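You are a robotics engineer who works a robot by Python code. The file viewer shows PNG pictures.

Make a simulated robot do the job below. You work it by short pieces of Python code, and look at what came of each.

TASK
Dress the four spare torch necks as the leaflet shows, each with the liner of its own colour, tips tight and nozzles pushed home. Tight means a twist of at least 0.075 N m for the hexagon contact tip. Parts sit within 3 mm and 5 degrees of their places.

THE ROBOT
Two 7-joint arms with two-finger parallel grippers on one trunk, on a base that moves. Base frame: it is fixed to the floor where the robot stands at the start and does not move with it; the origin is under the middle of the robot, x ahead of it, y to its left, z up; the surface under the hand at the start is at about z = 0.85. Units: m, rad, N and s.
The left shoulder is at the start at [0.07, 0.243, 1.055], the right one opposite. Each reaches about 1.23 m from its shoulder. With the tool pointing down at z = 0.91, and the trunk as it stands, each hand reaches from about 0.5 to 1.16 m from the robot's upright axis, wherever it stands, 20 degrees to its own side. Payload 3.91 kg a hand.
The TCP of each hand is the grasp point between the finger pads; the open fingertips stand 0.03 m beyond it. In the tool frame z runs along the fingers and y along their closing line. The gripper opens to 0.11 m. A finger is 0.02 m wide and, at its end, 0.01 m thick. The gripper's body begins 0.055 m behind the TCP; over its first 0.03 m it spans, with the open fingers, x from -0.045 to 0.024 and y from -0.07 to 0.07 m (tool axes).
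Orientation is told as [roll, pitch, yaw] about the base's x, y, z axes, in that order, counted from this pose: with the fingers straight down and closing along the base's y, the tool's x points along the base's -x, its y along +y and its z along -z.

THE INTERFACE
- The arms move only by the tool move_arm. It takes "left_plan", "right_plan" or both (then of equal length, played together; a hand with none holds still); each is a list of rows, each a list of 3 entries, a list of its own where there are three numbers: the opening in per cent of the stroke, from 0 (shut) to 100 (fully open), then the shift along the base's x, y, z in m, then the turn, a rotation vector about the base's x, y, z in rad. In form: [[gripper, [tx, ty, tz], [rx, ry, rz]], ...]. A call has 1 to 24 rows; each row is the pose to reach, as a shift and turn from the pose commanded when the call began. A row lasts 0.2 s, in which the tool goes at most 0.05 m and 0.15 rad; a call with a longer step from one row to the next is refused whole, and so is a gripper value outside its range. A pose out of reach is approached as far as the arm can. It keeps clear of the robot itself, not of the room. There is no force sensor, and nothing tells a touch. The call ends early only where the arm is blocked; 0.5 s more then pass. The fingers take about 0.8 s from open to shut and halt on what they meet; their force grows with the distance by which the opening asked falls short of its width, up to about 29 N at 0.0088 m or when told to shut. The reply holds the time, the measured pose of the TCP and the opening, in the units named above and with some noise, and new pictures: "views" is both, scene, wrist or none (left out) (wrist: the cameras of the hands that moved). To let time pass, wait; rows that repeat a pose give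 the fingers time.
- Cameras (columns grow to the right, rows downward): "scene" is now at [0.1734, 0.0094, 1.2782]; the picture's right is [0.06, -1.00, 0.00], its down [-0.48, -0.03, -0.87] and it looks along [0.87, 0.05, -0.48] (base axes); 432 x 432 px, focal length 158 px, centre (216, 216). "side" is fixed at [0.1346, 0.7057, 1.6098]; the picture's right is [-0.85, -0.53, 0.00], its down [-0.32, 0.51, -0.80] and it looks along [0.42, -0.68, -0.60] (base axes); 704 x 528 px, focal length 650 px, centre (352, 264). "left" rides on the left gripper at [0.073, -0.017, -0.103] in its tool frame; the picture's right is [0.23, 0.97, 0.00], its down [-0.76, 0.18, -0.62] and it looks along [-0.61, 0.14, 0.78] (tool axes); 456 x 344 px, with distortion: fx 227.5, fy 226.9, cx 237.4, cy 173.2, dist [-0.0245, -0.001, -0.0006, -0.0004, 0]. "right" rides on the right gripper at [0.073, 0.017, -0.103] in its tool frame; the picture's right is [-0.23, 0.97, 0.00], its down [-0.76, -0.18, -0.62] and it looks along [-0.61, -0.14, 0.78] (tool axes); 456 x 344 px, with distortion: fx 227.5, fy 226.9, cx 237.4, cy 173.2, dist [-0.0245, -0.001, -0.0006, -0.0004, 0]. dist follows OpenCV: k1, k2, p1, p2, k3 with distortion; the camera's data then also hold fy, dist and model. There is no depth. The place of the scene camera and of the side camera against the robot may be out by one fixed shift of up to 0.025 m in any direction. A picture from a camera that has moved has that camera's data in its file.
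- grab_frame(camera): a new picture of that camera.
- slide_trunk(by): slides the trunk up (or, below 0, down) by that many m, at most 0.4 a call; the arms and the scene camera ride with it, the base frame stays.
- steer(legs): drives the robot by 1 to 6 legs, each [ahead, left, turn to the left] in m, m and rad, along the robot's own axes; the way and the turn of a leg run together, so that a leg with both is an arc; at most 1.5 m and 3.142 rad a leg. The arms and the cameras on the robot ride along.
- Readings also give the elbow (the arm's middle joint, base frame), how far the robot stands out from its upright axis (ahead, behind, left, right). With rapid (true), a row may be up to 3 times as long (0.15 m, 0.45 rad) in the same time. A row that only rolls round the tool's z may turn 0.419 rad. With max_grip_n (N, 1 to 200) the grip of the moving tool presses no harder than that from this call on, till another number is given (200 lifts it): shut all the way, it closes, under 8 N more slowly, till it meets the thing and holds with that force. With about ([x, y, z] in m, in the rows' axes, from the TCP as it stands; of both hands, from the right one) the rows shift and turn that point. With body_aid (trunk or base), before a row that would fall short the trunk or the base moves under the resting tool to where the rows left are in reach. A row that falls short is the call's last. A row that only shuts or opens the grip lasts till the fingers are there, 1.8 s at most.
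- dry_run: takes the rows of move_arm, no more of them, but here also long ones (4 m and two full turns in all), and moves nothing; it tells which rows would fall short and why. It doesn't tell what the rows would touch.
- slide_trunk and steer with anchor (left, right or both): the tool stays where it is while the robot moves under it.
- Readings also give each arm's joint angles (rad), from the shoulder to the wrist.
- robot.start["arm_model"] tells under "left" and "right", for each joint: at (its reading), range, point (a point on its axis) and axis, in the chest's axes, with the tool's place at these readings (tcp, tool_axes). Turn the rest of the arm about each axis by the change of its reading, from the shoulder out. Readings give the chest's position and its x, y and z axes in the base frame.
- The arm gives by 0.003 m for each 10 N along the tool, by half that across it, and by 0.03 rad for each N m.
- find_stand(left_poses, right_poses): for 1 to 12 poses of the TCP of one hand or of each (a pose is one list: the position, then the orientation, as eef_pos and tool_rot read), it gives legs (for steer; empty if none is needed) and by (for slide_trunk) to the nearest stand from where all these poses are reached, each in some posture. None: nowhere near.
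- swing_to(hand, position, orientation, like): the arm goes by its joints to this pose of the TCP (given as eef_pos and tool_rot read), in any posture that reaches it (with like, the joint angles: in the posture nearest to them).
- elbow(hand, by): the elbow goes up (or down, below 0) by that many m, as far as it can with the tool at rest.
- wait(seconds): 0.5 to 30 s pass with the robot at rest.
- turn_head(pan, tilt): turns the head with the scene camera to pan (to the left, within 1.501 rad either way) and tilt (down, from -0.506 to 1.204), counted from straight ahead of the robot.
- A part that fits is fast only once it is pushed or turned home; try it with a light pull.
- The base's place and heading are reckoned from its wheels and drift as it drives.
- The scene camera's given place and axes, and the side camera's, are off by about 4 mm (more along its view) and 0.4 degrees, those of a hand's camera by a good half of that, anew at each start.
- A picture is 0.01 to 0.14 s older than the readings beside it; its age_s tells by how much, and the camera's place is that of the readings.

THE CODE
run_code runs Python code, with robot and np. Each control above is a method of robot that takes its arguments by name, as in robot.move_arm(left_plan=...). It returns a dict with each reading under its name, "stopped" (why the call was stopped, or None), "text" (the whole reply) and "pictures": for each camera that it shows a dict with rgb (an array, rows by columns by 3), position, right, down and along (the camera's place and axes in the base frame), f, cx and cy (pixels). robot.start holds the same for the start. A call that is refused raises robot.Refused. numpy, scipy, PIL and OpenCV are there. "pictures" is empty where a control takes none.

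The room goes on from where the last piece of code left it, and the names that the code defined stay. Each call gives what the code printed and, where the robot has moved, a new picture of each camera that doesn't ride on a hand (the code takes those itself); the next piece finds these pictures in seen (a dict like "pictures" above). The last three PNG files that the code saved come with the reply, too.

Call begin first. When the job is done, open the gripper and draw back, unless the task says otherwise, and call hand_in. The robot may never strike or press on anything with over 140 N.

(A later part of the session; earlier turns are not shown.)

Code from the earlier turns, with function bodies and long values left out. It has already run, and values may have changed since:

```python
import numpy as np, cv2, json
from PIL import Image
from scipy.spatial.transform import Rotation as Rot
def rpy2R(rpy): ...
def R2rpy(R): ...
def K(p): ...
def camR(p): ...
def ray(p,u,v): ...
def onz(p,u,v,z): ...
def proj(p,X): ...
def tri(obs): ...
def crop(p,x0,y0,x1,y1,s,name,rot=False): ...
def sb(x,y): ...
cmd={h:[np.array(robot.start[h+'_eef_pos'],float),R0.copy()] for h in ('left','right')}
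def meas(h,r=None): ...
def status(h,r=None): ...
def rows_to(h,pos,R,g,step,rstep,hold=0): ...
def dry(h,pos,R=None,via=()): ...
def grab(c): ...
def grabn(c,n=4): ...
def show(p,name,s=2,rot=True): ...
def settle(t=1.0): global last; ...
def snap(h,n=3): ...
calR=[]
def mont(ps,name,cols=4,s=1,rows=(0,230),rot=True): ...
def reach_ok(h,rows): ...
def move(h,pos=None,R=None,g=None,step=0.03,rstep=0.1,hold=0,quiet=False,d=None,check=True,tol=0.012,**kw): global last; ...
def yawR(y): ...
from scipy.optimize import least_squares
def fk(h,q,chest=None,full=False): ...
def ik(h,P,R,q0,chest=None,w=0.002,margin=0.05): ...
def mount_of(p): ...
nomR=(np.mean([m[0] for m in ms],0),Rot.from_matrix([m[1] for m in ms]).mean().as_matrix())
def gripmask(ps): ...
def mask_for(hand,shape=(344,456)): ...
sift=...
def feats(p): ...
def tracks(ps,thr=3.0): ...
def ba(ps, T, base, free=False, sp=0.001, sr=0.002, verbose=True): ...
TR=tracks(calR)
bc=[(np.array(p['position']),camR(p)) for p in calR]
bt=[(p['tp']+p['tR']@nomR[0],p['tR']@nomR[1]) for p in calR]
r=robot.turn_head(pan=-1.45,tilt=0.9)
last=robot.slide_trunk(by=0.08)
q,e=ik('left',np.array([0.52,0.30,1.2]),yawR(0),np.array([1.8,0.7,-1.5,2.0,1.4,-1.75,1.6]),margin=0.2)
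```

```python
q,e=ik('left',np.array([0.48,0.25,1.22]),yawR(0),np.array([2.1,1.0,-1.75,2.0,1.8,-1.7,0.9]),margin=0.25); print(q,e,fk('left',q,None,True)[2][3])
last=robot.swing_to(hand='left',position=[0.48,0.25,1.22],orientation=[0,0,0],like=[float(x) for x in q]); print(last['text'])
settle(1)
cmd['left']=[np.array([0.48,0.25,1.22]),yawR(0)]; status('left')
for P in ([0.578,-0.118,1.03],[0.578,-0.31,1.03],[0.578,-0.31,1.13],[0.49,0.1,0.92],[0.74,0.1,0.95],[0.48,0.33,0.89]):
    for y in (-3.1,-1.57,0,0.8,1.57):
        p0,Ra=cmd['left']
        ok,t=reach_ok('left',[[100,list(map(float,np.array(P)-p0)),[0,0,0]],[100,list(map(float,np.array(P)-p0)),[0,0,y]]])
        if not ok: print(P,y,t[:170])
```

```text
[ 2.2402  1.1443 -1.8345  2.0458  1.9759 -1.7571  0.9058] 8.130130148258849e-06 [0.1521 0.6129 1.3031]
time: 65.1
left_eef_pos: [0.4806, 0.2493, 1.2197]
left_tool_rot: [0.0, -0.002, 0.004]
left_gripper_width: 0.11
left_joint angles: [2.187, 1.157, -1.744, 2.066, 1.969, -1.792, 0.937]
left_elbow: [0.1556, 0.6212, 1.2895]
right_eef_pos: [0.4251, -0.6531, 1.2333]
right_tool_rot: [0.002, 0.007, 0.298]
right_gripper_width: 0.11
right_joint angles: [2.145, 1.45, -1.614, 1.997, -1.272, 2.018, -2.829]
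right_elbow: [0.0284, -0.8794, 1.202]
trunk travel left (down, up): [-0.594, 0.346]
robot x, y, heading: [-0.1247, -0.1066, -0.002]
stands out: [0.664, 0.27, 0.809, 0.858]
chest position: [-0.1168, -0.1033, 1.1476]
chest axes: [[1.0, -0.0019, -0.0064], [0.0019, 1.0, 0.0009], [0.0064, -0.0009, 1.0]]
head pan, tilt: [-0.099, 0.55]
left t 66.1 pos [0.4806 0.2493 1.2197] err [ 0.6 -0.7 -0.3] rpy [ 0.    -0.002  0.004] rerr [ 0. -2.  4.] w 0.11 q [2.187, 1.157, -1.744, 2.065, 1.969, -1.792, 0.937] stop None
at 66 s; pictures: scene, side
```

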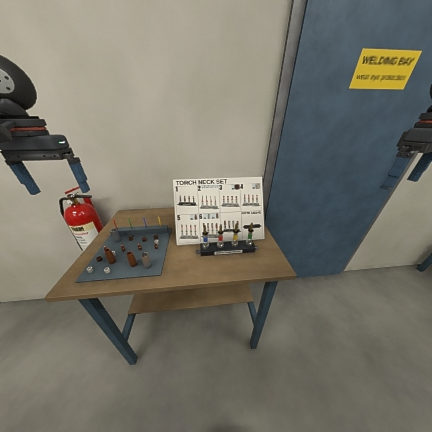

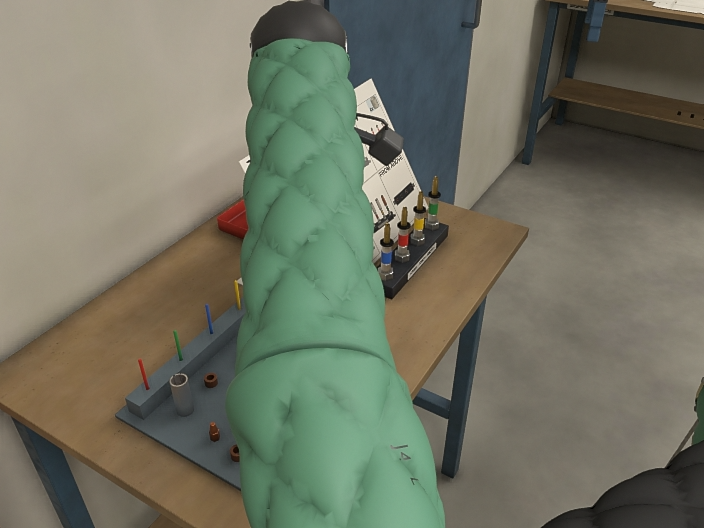

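```python
def oriR(roll,pitch,yaw): return Rot.from_euler('z',yaw).as_matrix()@rpy2R([roll,pitch,0])
calL=[]
poses=[([0.56,-0.05,1.14],[0,0,0]),([0.57,-0.13,1.08],[0,0,-0.4]),([0.56,-0.18,1.07],[0,-0.35,-0.2]),([0.58,-0.22,1.08],[0,0,0]),([0.58,-0.27,1.08],[0,0,0.5]),([0.58,-0.29,1.09],[0,0,1.0]),
 ([0.56,-0.28,1.08],[0,-0.3,0.3]),([0.55,-0.26,1.06],[0,0,-0.3]),([0.60,-0.25,1.07],[0,0,-0.9]),([0.59,-0.2,1.07],[0,0,-1.5]),([0.59,-0.12,1.08],[0,-0.3,-1.3]),([0.60,-0.17,1.09],[0,0,-2.1]),([0.60,-0.2,1.12],[0,0,-2.8]),
 ([0.60,-0.15,1.08],[0.2,0,-1.0]),([0.60,-0.2,1.13],[-0.2,0.1,-0.4]),([0.55,-0.10,1.06],[0,-0.2,-0.6])]
for P,o in poses:
    try:
        move('left',P,oriR(*o),quiet=True)
    except RuntimeError as ex:
        print(P,o,str(ex)[:200])
        if 'would' in str(ex): continue
        raise
    settle(1.0); status('left')
    calL.append(snap('left'))
mont(calL,'a.png',4,0.85)
```

```text
left t 69.7 pos [ 0.5604 -0.0495  1.1394] err [ 0.4  0.5 -0.6] rpy [ 0.    -0.002  0.004] rerr [ 0. -2.  4.] w 0.11 q [2.023, 0.611, -1.759, 1.92, 1.934, -1.517, 1.271] stop None
left t 72.0 pos [ 0.5702 -0.1298  1.0797] err [ 0.2  0.2 -0.3] rpy [ 0.002 -0.001 -0.403] rerr [ 1. -2. -3.] w 0.11 q [1.923, 0.473, -1.747, 1.864, 1.859, -1.466, 0.949] stop None
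left t 74.3 pos [ 0.5592 -0.1794  1.0692] err [-0.8  0.6 -0.8] rpy [ 0.002 -0.348 -0.2  ] rerr [2. 2. 1.] w 0.11 q [1.969, 0.422, -1.794, 1.997, 1.525, -1.297, 1.391] stop None
left t 76.9 pos [ 0.5809 -0.2203  1.0801] err [ 0.9 -0.3  0.1] rpy [ 0.     0.002 -0.002] rerr [ 0.  2. -2.] w 0.11 q [1.923, 0.309, -1.751, 1.74, 1.887, -1.445, 1.382] stop None
left t 79.3 pos [ 0.5798 -0.2702  1.08  ] err [-0.2 -0.2  0. ] rpy [0.001 0.005 0.502] rerr [-2.  5.  2.] w 0.11 q [1.951, 0.213, -1.782, 1.67, 1.93, -1.41, 1.894] stop None
left t 81.8 pos [ 0.5804 -0.2905  1.0892] err [ 0.4 -0.5 -0.8] rpy [ 0.004 -0.002  0.998] rerr [ 4.  2. -2.] w 0.11 q [2.005, 0.162, -1.833, 1.63, 1.991, -1.374, 2.37] stop None
left t 84.7 pos [ 0.5599 -0.2795  1.0794] err [-0.1  0.5 -0.6] rpy [-0.002 -0.302  0.303] rerr [-1. -2.  2.] w 0.11 q [2.053, 0.161, -1.857, 1.794, 1.7, -1.368, 1.883] stop None
left t 87.6 pos [ 0.5493 -0.2595  1.0588] err [-0.7  0.5 -1.2] rpy [ 0.001 -0.001 -0.299] rerr [ 1. -1.  1.] w 0.11 q [1.915, 0.244, -1.758, 1.765, 1.873, -1.41, 1.169] stop None
left t 90.2 pos [ 0.6003 -0.2499  1.0702] err [0.3 0.1 0.2] rpy [ 0.    -0.003 -0.896] rerr [-2. -2.  4.] w 0.11 q [1.862, 0.255, -1.705, 1.66, 1.84, -1.48, 0.482] stop None
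left t 92.8 pos [ 0.5903 -0.2004  1.0712] err [ 0.3 -0.4  1.2] rpy [-0.003  0.    -1.495] rerr [-0.  3.  5.] w 0.11 q [1.84, 0.347, -1.669, 1.744, 1.813, -1.518, -0.117] stop None
left t 95.1 pos [ 0.5891 -0.1178  1.082 ] err [-0.9  2.2  2. ] rpy [-0.005 -0.296 -1.302] rerr [ 3.  6. -3.] w 0.11 q [1.782, 0.6, -1.595, 1.913, 1.758, -1.299, 0.014] stop None
left t 98.4 pos [ 0.601  -0.1705  1.0895] err [ 1.  -0.5 -0.5] rpy [-0.006  0.002 -2.099] rerr [5. 4. 1.] w 0.11 q [1.824, 0.394, -1.627, 1.747, 1.803, -1.573, -0.752] stop None
left t 101.1 pos [ 0.6008 -0.1993  1.1191] err [ 0.8  0.7 -0.9] rpy [-0.004  0.003 -2.799] rerr [ 5. -1.  1.] w 0.11 q [1.81, 0.342, -1.548, 1.696, 1.799, -1.641, -1.431] stop None
left t 106.4 pos [ 0.6018 -0.1507  1.0792] err [ 1.8 -0.7 -0.8] rpy [ 0.198  0.005 -1.   ] rerr [3. 4. 0.] w 0.11 q [1.901, 0.403, -1.731, 1.827, 1.669, -1.543, 0.398] stop None
left t 109.3 pos [ 0.5995 -0.1984  1.1295] err [-0.5  1.6 -0.5] rpy [-0.203  0.1   -0.405] rerr [-3.  1. -5.] w 0.11 q [1.85, 0.374, -1.609, 1.653, 2.035, -1.515, 0.885] stop None
left t 111.7 pos [ 0.5487 -0.1004  1.0598] err [-1.3 -0.4 -0.2] rpy [-0.002 -0.194 -0.601] rerr [ 2.  6. -1.] w 0.11 q [1.869, 0.595, -1.703, 2.037, 1.656, -1.358, 0.84] stop None
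at 112 s; pictures: scene, side, a.png
```

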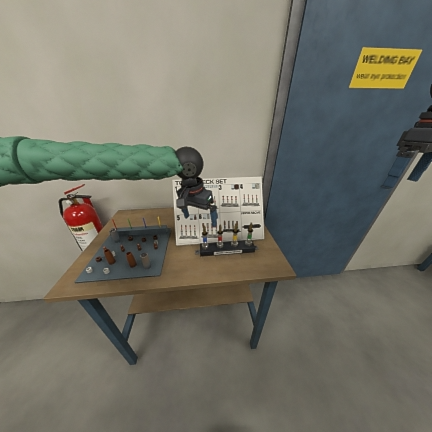

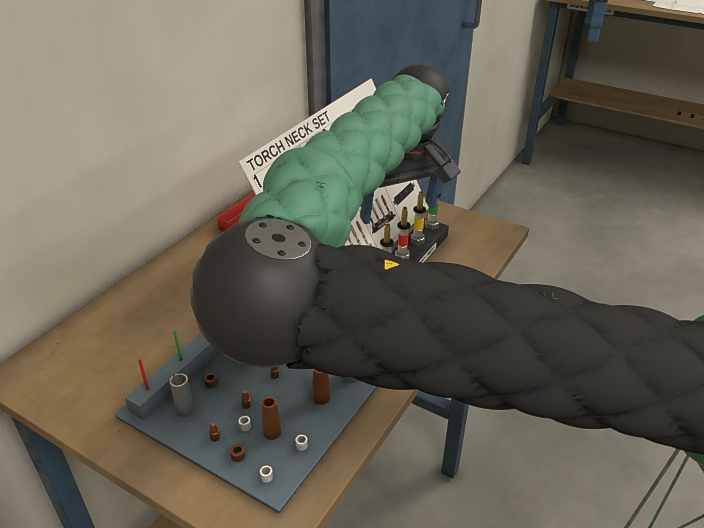

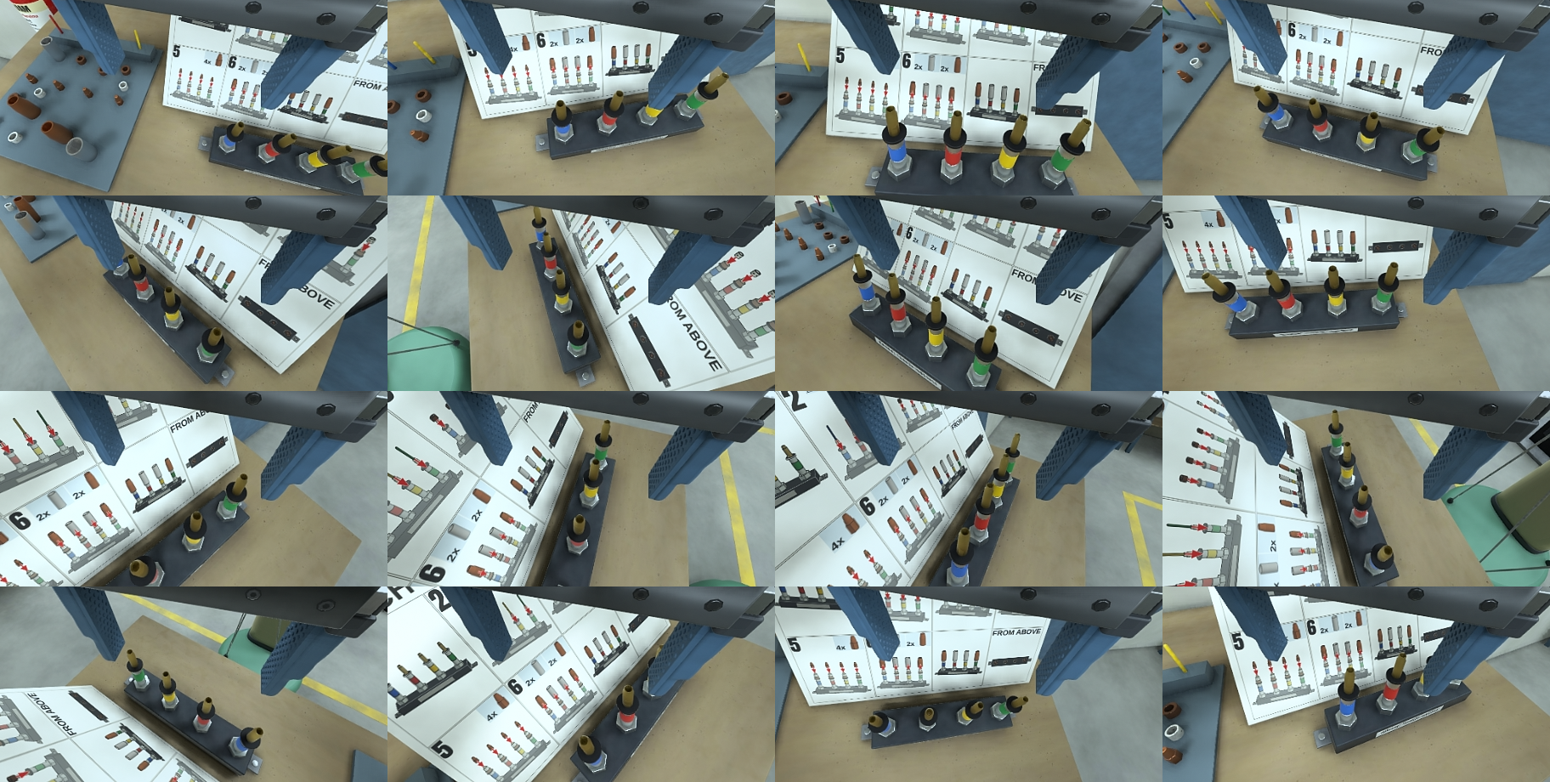

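```python
for p,(P,o) in zip(calL,poses): p['cp']=np.array(P,float); p['cR']=oriR(*o)
ms=[mount_of(p) for p in calL]
nomL=(np.mean([m[0] for m in ms],0),Rot.from_matrix([m[1] for m in ms]).mean().as_matrix()); print(nomL)
# exact nominal mounts (mirror images of each other)
nom={'left':nomL,'right':nomR}
def toolpose(p):
    # mean of the two noisy readings, as a tool pose
    t,Q=nom[p['hand']]
    R2=camR(p)@Q.T; R=Rot.from_matrix([R2,p['tR']]).mean().as_matrix()
    P=0.5*(p['tp']+np.array(p['position'])-R@t)
    return P,R
TL=tracks(calL); print(len(TL),np.bincount([i for _,o in TL for i,_ in o]))
def basecam(P,R,h): return (P+R@nom[h][0],R@nom[h][1])
for nm,b in (('cam',[(np.array(p['position']),camR(p)) for p in calL]),('tool',[basecam(p['tp'],p['tR'],'left') for p in calL]),('cmd',[basecam(p['cp'],p['cR'],'left') for p in calL]),('avg',[basecam(*toolpose(p),'left') for p in calL])):
    x,X,e,ci=ba(calL,TL,b,True,sp=0.0005,sr=0.0013); E=x[6:].reshape(-1,6)*1000; print(nm,E.std(0).round(2))
    if nm in('cmd','avg'): print(E.round(1))
xL,XL=x,X
```

```text
(array([ 0.073 , -0.017 , -0.1024]), array([[ 0.2275, -0.7613, -0.6071],
       [ 0.9738,  0.1776,  0.1422],
       [-0.0004, -0.6236,  0.7818]]))
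133 [43 31 44 42 28 24 32 23 39 40 49 29 17 61 41 40]
median px 0.171 mount [ 1.99  0.24  0.8  -1.88 -2.49 -4.54] sd [0.47 0.76 0.93 1.19 1.7  1.9 ]
cam [0.3  0.32 0.29 0.67 0.68 0.52]
median px 0.183 mount [ 1.51  0.6   0.27 -2.12 -1.23 -3.17] sd [0.47 0.76 0.93 1.21 1.69 1.92]
tool [0.32 0.28 0.31 0.54 0.7  0.63]
median px 0.176 mount [ 1.65  2.08 -1.52 -1.03 -1.06 -6.72] sd [0.47 0.77 0.94 1.22 1.71 1.94]
cmd [0.43 0.4  0.43 0.77 0.93 1.09]
[[ 0.4  0.2 -0.3 -0.1 -0.6  1.5]
 [ 0.6 -0.4  0.3 -0.1 -1.5 -1.3]
 [-0.1  0.4  0.3  0.9 -0.3  0.8]
 [ 0.3  0.2 -0.1  1.  -0.5 -0.9]
 [-0.4 -0.   0.3 -0.1  0.5  1.5]
 [-0.1 -0.7 -0.  -0.9  0.2 -0.9]
 [ 0.6  0.4  0.3  0.1 -1.3  1.2]
 [-0.4  0.1 -0.1  0.4  0.9  0.2]
 [ 0.1  0.1 -0.4 -1.5 -0.5  1.9]
 [ 0.1 -0.6  0.6 -1.3 -0.8  0.2]
 [ 0.   0.8  0.8  1.  -0.1 -0.3]
 [-0.1 -0.5  0.1 -0.3  0.5 -0.7]
 [ 0.2  0.4 -0.4  1.  -0.6  0.2]
 [ 0.3  0.  -0.6  0.2  0.1 -0.8]
 [-0.5  0.  -0.8  0.1  1.8 -1.8]
 [-1.1 -0.4 -0.1 -0.7  1.8 -1. ]]
median px 0.171 mount [ 1.75  0.41  0.54 -2.08 -1.8  -3.97] sd [0.47 0.76 0.93 1.2  1.69 1.91]
avg [0.25 0.19 0.23 0.46 0.54 0.46]
[[-0.   0.1  0.  -0.2  0.3 -0.2]
 [ 0.3  0.1  0.2  0.4 -1.  -0.3]
 [ 0.1 -0.   0.2 -0.3 -0.3  0.5]
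 [-0.4  0.1 -0.1  0.4  0.9 -0.2]
 [ 0.3  0.1  0.1  0.3 -0.6  0.4]
 [ 0.4 -0.5  0.2 -0.7 -0.7 -0. ]
 [ 0.  -0.1  0.2  0.2 -0.2 -0.2]
 [-0.2  0.2 -0.2  0.4  0.7 -0.1]
 [-0.1  0.3 -0.3 -0.   0.3  0.5]
 [-0.1 -0.3 -0.1  0.6 -0.  -0.4]
 [ 0.5 -0.1 -0.3  0.4 -0.9  0.9]
 [-0.1 -0.2  0.3 -0.3  0.2 -0.7]
 [-0.2  0.1 -0.1  0.2  0.6  0. ]
 [-0.3 -0.   0.2 -1.1  0.3  0.4]
 [-0.   0.1 -0.4  0.2  0.3 -0.9]
 [-0.2  0.1  0.3 -0.5  0.   0.4]]
at 112 s; pictures: none, as the robot has not moved
```

```python
def refined(p,x,i,h):
    P,R=basecam(*toolpose(p),h); P=P+R@x[:3]; R=R@Rot.from_rotvec(x[3:6]).as_matrix()
    if i is not None:
        e=x[6:].reshape(-1,6)[i]; P=P+e[:3]; R=Rot.from_rotvec(e[3:]).as_matrix()@R
    return setcam(p,P,R)
def setcam(p,P,R):
    q=dict(p); q['position']=P; q['right'],q['down'],q['along']=R.T; return q
CL=[refined(p,xL,i,'left') for i,p in enumerate(calL)]
def rect(p,C,half=(0.02,0.03),res=0.0001,interp=cv2.INTER_CUBIC,flat=False):
    # resample the picture on a vertical plane through C that faces the camera (or a horizontal plane)
    C=np.array(C,float); v=C-p['position']; v[2]=0; v/=np.linalg.norm(v); rt=np.array([v[1],-v[0],0]); up=np.array([0,0,1.])
    if flat: rt=np.array([0,-1.,0]); up=np.array([1.,0,0])
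    a=np.arange(-half[0],half[0],res)+res/2; b=np.arange(half[1],-half[1],-res)-res/2
    G=C+a[None,:,None]*rt+b[:,None,None]*up
    uv=proj(p,G.reshape(-1,3)).reshape(len(b),len(a),2).astype(np.float32)
    return cv2.remap(p['rgb'],uv[...,0]-PX,uv[...,1]-PX,interp),rt,up
PX=0.0
def grid(im,res,step=0.005,col=(255,255,0)):
    im=im.copy(); H,W=im.shape[:2]; n=int(round(step/res))
    for x in range(W//2%n,W,n): im[:8,x]=col; im[-8:,x]=col
    for y in range(H//2%n,H,n): im[y,:8]=col; im[y,-8:]=col
    im[::6,W//2]=col; im[H//2,::6]=col
    return im
def hcat(ims,name=None,cols=None):
    cols=cols or len(ims); ims=list(ims)
    while len(ims)%cols: ims.append(np.zeros_like(ims[0]))
    M=np.vstack([np.hstack(ims[i:i+cols]) for i in range(0,len(ims),cols)])
    if name: Image.fromarray(M).save(name)
    return M
N0=np.array([0.578,-0.182,0.975])
hcat([grid(rect(CL[i],N0,(0.02,0.04))[0],0.0001) for i in (2,6,9,15)],'a.png')
crop(calL[2],200,0,340,130,8,'b.png',True)
```

```text
at 112 s; pictures: a.png, b.png
```

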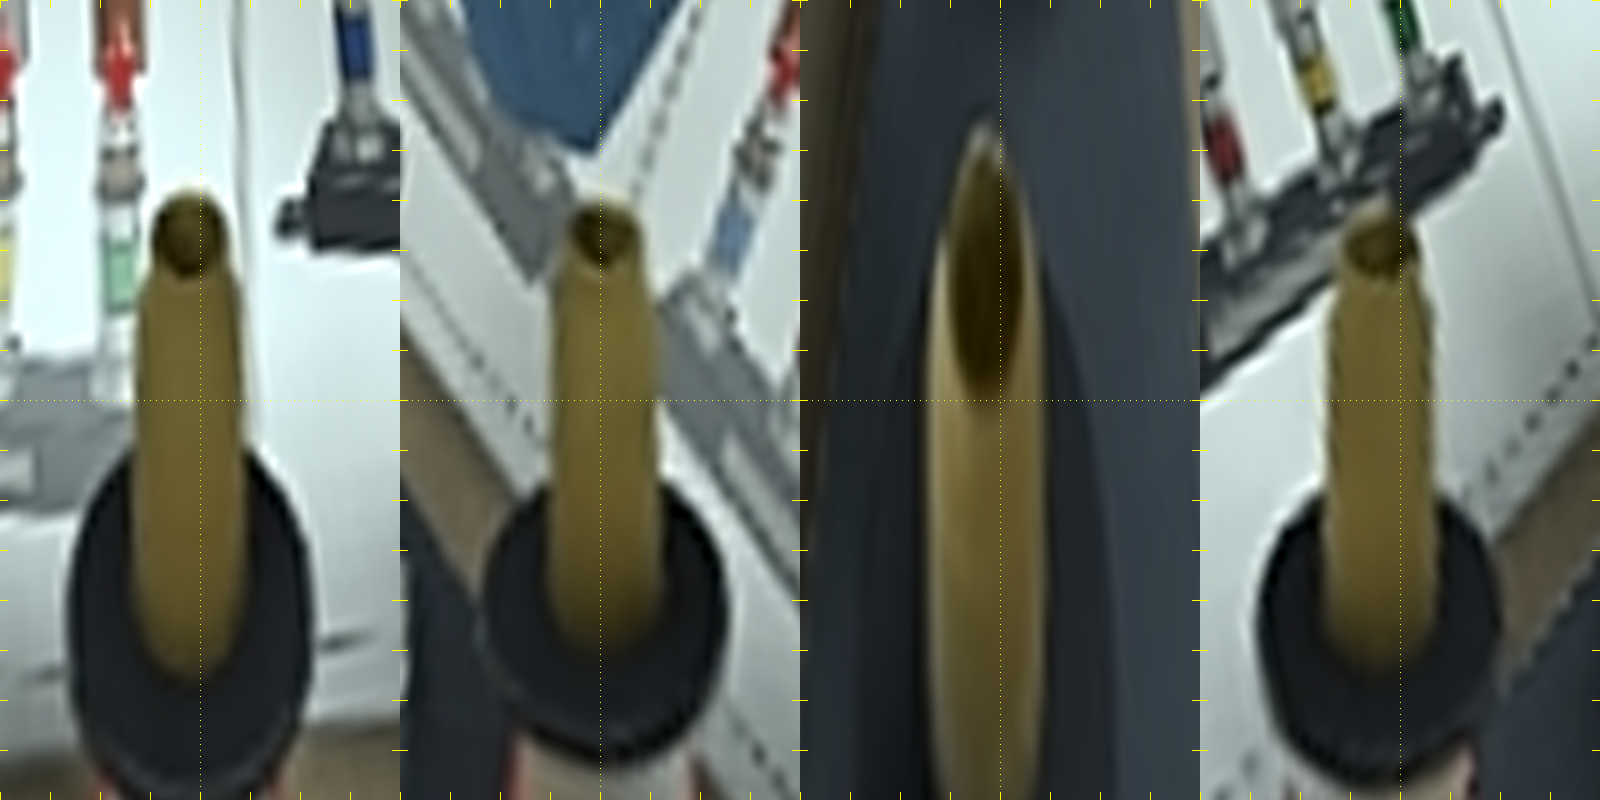

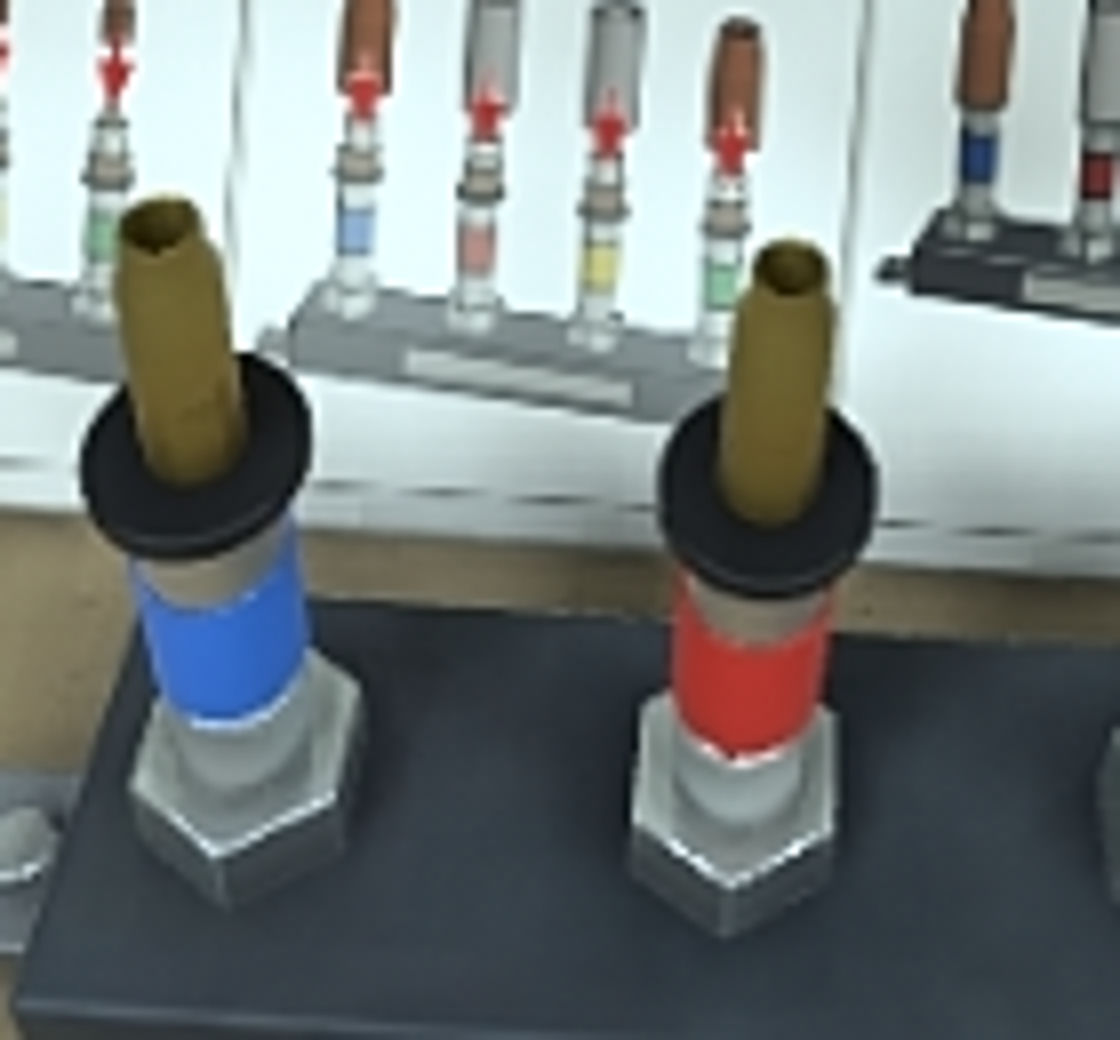

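```python
move('left',[0.55,0.05,1.10],yawR(0),quiet=True)
trayV=[]
tposes=[([0.52,0.20,1.05],[0,0,0]),([0.46,0.14,0.99],[0,-0.2,0.1]),([0.47,0.29,0.99],[0,-0.1,-0.4]),([0.56,0.30,0.99],[0,0,-0.3]),([0.58,0.15,0.99],[0,0,0.3]),([0.66,0.14,1.01],[0,-0.3,0.1]),([0.66,0.27,1.01],[0,-0.3,-0.3]),
([0.68,0.27,1.02],[0,-0.1,-1.3]),([0.60,0.32,1.0],[0,-0.1,-1.5]),([0.53,0.30,1.0],[0,0,-1.7]),([0.54,0.18,1.0],[0,0,-1.5]),([0.66,0.17,1.02],[0,0,-1.8])]
for P,o in tposes:
    try:
        move('left',P,oriR(*o),quiet=True)
    except RuntimeError as ex:
        print(P,o,str(ex)[:200])
        if 'would' in str(ex): continue
        raise
    settle(1.0); status('left')
    p=snap('left'); p['cp']=np.array(P,float); p['cR']=oriR(*o); trayV.append(p)
mont(trayV,'a.png',3,1.1)
```

```text
left t 116.2 pos [0.5189 0.2009 1.0516] err [-1.1  0.9  1.6] rpy [ 0.005  0.    -0.004] rerr [ 5. -0. -4.] w 0.11 q [1.946, 1.093, -1.815, 2.117, 1.756, -1.559, 1.0] stop None
left t 118.4 pos [0.4598 0.1416 0.9907] err [-0.2  1.6  0.7] rpy [ 0.001 -0.195  0.1  ] rerr [0. 5. 0.] w 0.11 q [1.888, 1.079, -1.855, 2.351, 1.478, -1.421, 1.372] stop None
left t 121.5 pos [0.4689 0.2881 0.9878] err [-1.1 -1.9 -2.2] rpy [ 0.    -0.102 -0.397] rerr [-1. -2.  3.] w 0.11 q [1.897, 1.347, -1.861, 2.238, 1.593, -1.452, 0.487] stop None
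left t 124.5 pos [0.5626 0.2983 0.9907] err [ 2.6 -1.7  0.7] rpy [ 0.004  0.    -0.301] rerr [ 4. -1. -1.] w 0.11 q [1.862, 1.187, -1.854, 1.993, 1.656, -1.511, 0.49] stop None
left t 127.3 pos [0.5814 0.1504 0.9878] err [ 1.4  0.4 -2.2] rpy [0.004 0.002 0.303] rerr [3. 3. 3.] w 0.11 q [1.857, 0.942, -1.866, 1.995, 1.695, -1.447, 1.323] stop None
left t 129.7 pos [0.6582 0.1415 1.0078] err [-1.8  1.5 -2.2] rpy [ 0.002 -0.301  0.1  ] rerr [ 2. -1.  1.] w 0.11 q [1.883, 0.894, -1.874, 1.941, 1.449, -1.318, 1.166] stop None
left t 132.8 pos [0.6619 0.269  1.0113] err [ 1.9 -1.   1.3] rpy [ 0.003 -0.294 -0.305] rerr [ 5.  5. -4.] w 0.11 q [1.881, 1.1, -1.864, 1.885, 1.555, -1.248, 0.487] stop None
left t 136.4 pos [0.6805 0.2691 1.0202] err [ 0.5 -0.9  0.2] rpy [-0.003 -0.101 -1.299] rerr [-2.  3.  1.] w 0.11 q [1.85, 1.007, -1.827, 1.714, 1.77, -1.443, -0.616] stop None
left t 138.8 pos [0.6007 0.3183 0.9993] err [ 0.7 -1.7 -0.7] rpy [-0.001 -0.097 -1.499] rerr [3. 1. 1.] w 0.11 q [1.852, 1.178, -1.836, 1.878, 1.738, -1.461, -0.817] stop None
left t 141.0 pos [0.5306 0.3018 0.9991] err [ 0.6  1.8 -0.9] rpy [ 0.004 -0.001 -1.695] rerr [-1. -4.  5.] w 0.11 q [1.902, 1.236, -1.862, 2.059, 1.67, -1.532, -0.887] stop None
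left t 143.4 pos [0.539  0.1771 0.9989] err [-1.  -2.9 -1.1] rpy [-0.005  0.    -1.504] rerr [-0.  5. -4.] w 0.11 q [1.878, 1.033, -1.848, 2.087, 1.698, -1.48, -0.475] stop None
left t 145.8 pos [0.6598 0.1693 1.02  ] err [-0.2 -0.7  0. ] rpy [-0.001  0.    -1.803] rerr [ 0.  1. -3.] w 0.11 q [1.847, 0.883, -1.817, 1.796, 1.73, -1.497, -0.916] stop None
at 146 s; pictures: scene, side, a.png
```

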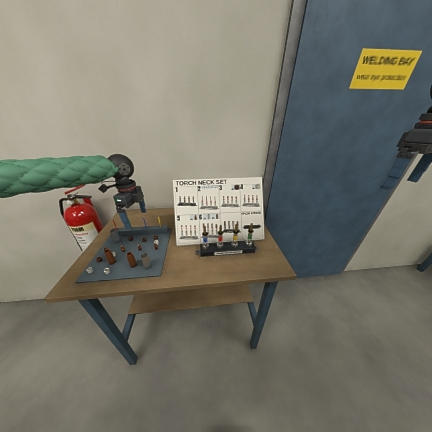

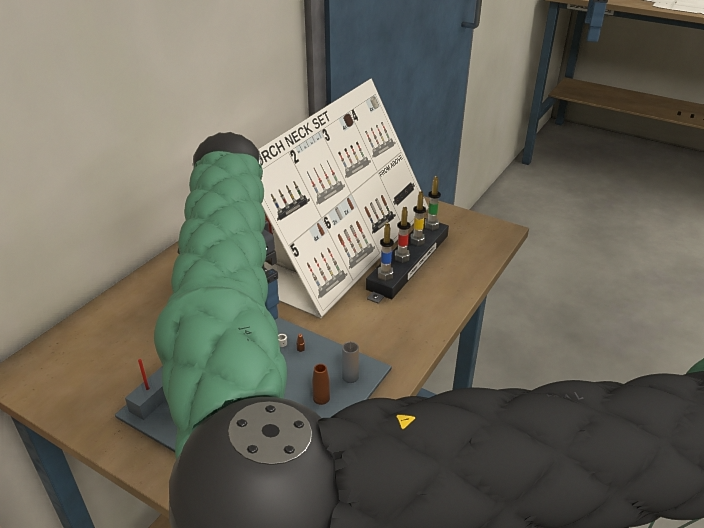

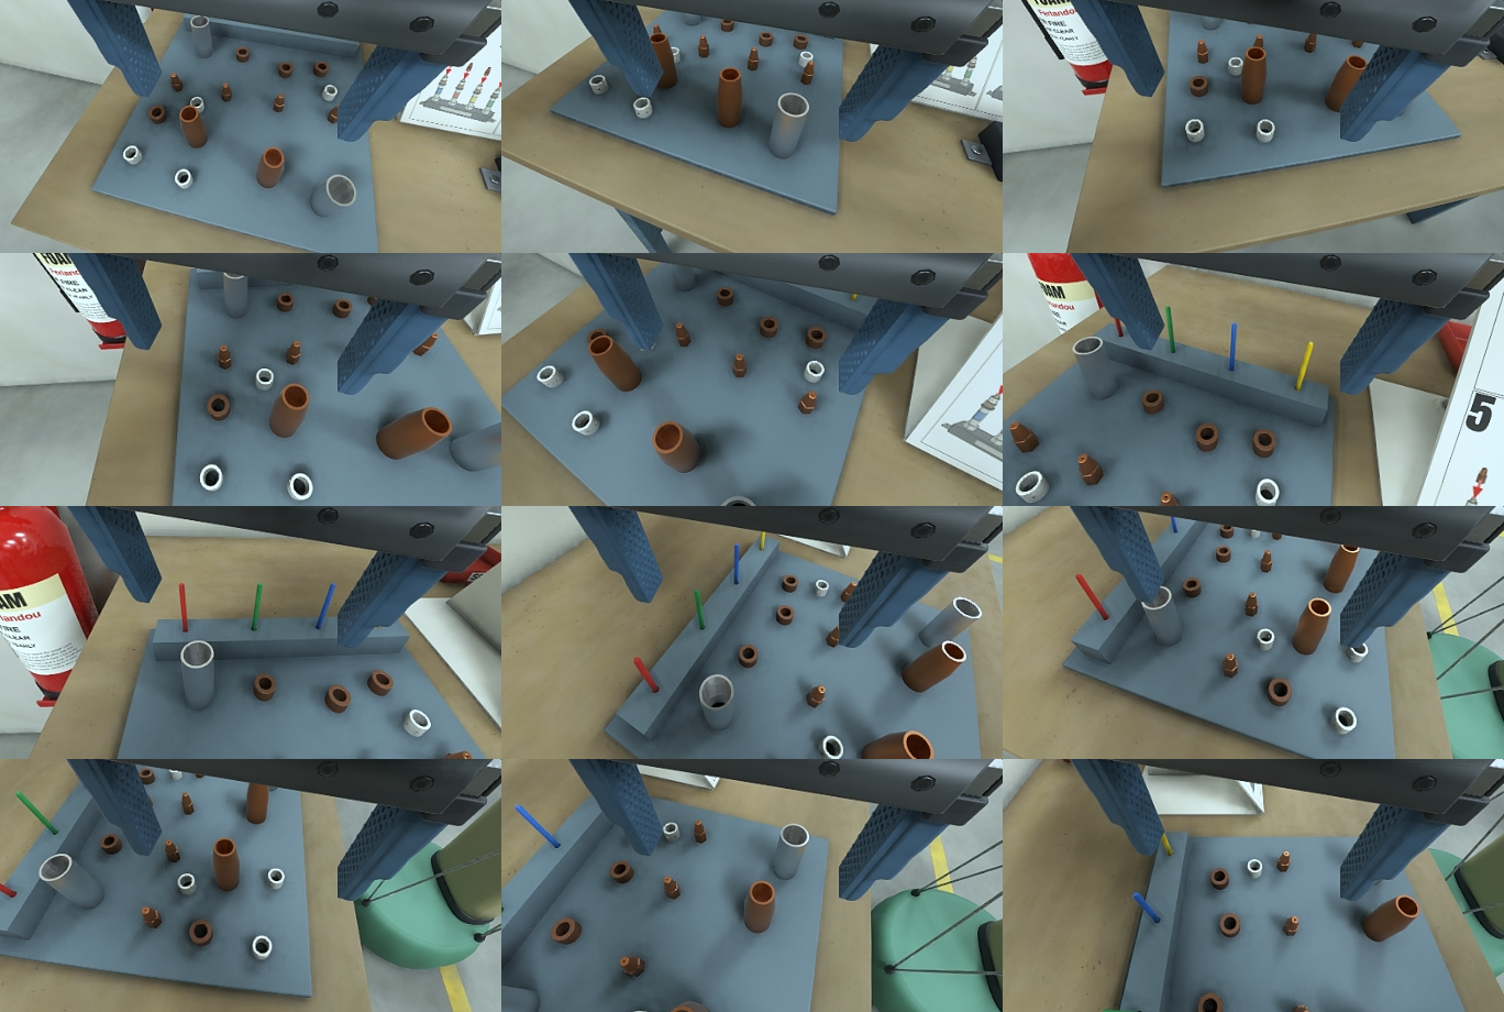

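```python
TV=[refined(p,xL,None,'left') for p in trayV]
def mpx(k,x,y,cols=3,s=1.1):
    x=x/s-456*(k%cols); y=y/s-230*(k//cols); return (TV[k],455.5-x,229.5-y)
obs={'w1':[(0,132,153),(2,1194,127),(3,211,476),(8,1346,717),(9,262,945)],
'w2':[(0,183,177),(2,1265,127),(3,301,486),(9,276,875)],
'w3':[(0,197,103),(3,264,376),(9,186,880),(8,1265,636)],
'w4':[(0,330,91),(4,815,369),(5,1268,490),(11,1254,865)],
'b1':[(0,157,113),(3,218,404),(9,201,930),(8,1280,689)],
'b2':[(0,242,53),(5,1153,398),(6,264,684),(7,748,653)],
'b3':[(0,286,68),(5,1207,434),(6,338,696),(11,1229,923)],
'b4':[(0,321,67),(5,1265,440),(6,381,680),(11,1219,876)],
't1':[(0,174,75),(3,223,346),(9,147,910),(8,1230,654)],
't2':[(0,226,84),(3,297,342),(7,822,689),(5,1083,458)],
't3':[(0,279,95),(4,739,357),(11,1294,919),(10,669,880)],
't4':[(4,813,394),(11,1286,853),(10,699,822)],
'c1':[(0,189,114),(3,294,395),(9,226,848),(8,1320,607)],
'c2':[(0,273,159),(3,434,420),(4,668,437),(10,762,891)],
'g1':[(0,341,189),(1,793,104),(10,795,837),(7,967,607)],
'g2':[(0,199,21),(6,197,654),(7,716,690),(9,57,867)],
'Lr':[(6,182,585),(7,637,659),(8,1079,577)],
'Lg':[(5,1168,308),(6,259,586),(7,697,591),(9,19,795)],
'Lb':[(5,1234,324),(6,333,585),(7,736,545),(10,518,807),(11,1136,897)],
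'Ly':[(5,1311,343),(7,760,520)],
'Lr0':[(6,185,630),(7,656,690),(8,1106,617)],
'Lg0':[(5,1172,351),(6,254,629),(7,701,628),(9,56,832)],
'Lb0':[(5,1232,370),(6,319,628),(7,737,583),(10,557,845),(11,1158,920)],
'Ly0':[(5,1299,388),(7,763,549),(11,1170,853)]}
rough={}
for k,o in obs.items():
    X,res=tri([mpx(*a) for a in o]); rough[k]=X; print(k,X,res)
```

```text
w1 [0.511  0.3252 0.8721] [0.0005, 0.001, 0.0006, 0.0004, 0.0006]
w2 [0.5002 0.2597 0.8732] [0.0005, 0.0012, 0.0001, 0.001]
w3 [0.5891 0.2745 0.8719] [0.0011, 0.0008, 0.0014, 0.0008]
w4 [0.6474 0.1083 0.8702] [0.0014, 0.0008, 0.0005, 0.0022]
b1 [0.5651 0.3188 0.871 ] [0.0014, 0.0011, 0.0009, 0.0006]
b2 [0.687  0.2371 0.8694] [0.0016, 0.0004, 0.0004, 0.0009]
b3 [0.6734 0.1703 0.8682] [0.0006, 0.0012, 0.0004, 0.0016]
b4 [0.6863 0.1204 0.8687] [0.0012, 0.0006, 0.0005, 0.0016]
t1 [0.6121 0.3118 0.8904] [0.001, 0.0017, 0.0016, 0.0012]
t2 [0.6129 0.2422 0.8899] [0.0001, 0.0009, 0.0008, 0.0006]
t3 [0.6128 0.173  0.8883] [0.002, 0.0006, 0.002, 0.0021]
t4 [0.6132 0.1019 0.889 ] [0.0012, 0.0011, 0.0018]
c1 [0.5494 0.2627 0.9219] [0.0006, 0.0013, 0.0011, 0.0004]
c2 [0.5255 0.1723 0.9217] [0.0019, 0.0012, 0.0005, 0.0014]
g1 [0.5112 0.1128 0.9217] [0.0002, 0.0001, 0.0012, 0.0009]
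g2 [0.6839 0.2968 0.9222] [0.0011, 0.0003, 0.0012, 0.0013]
Lr [0.739  0.3123 0.9453] [0.0005, 0.0001, 0.0004]
Lg [0.7378 0.2427 0.9459] [0.0002, 0.0002, 0.0005, 0.0003]
Lb [0.7385 0.173  0.9467] [0.0006, 0.0011, 0.0006, 0.0008, 0.0012]
Ly [0.7456 0.1033 0.9377] [0.0033, 0.0033]
Lr0 [0.737 0.313 0.889] [0.0004, 0.0006, 0.0003]
Lg0 [0.7372 0.2431 0.8887] [0.0008, 0.0012, 0.0021, 0.0012]
Lb0 [0.7377 0.172  0.8877] [0.0009, 0.0012, 0.0008, 0.0008, 0.0012]
Ly0 [0.7382 0.1016 0.8886] [0.0, 0.0019, 0.0019]
at 146 s; pictures: none, as the robot has not moved
```

```python
def rv(k,i,dz,half=(0.02,0.025)): return grid(rect(TV[i],rough[k]+[0,0,dz],half)[0],0.0001)
hcat([rv('w1',2,-0.005),rv('b2',6,-0.005),rv('t2',3,-0.015),rv('t1',8,-0.015),
      grid(rect(TV[3],rough['w1'],(0.02,0.025),flat=True)[0],0.0001),grid(rect(TV[5],rough['b3'],(0.02,0.025),flat=True)[0],0.0001),grid(rect(TV[11],rough['t3']-[0,0,0.018],(0.02,0.025),flat=True)[0],0.0001),grid(rect(TV[4],rough['c2'],(0.02,0.025),flat=True)[0],0.0001)],'a.png',4)
hcat([rv('c2',1,-0.03,(0.02,0.055)),rv('g1',1,-0.03,(0.02,0.055)),rv('Lg',6,-0.03,(0.02,0.055)),rv('Lb',5,-0.03,(0.02,0.055))],'b.png')
```

```text
at 146 s; pictures: a.png, b.png
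```

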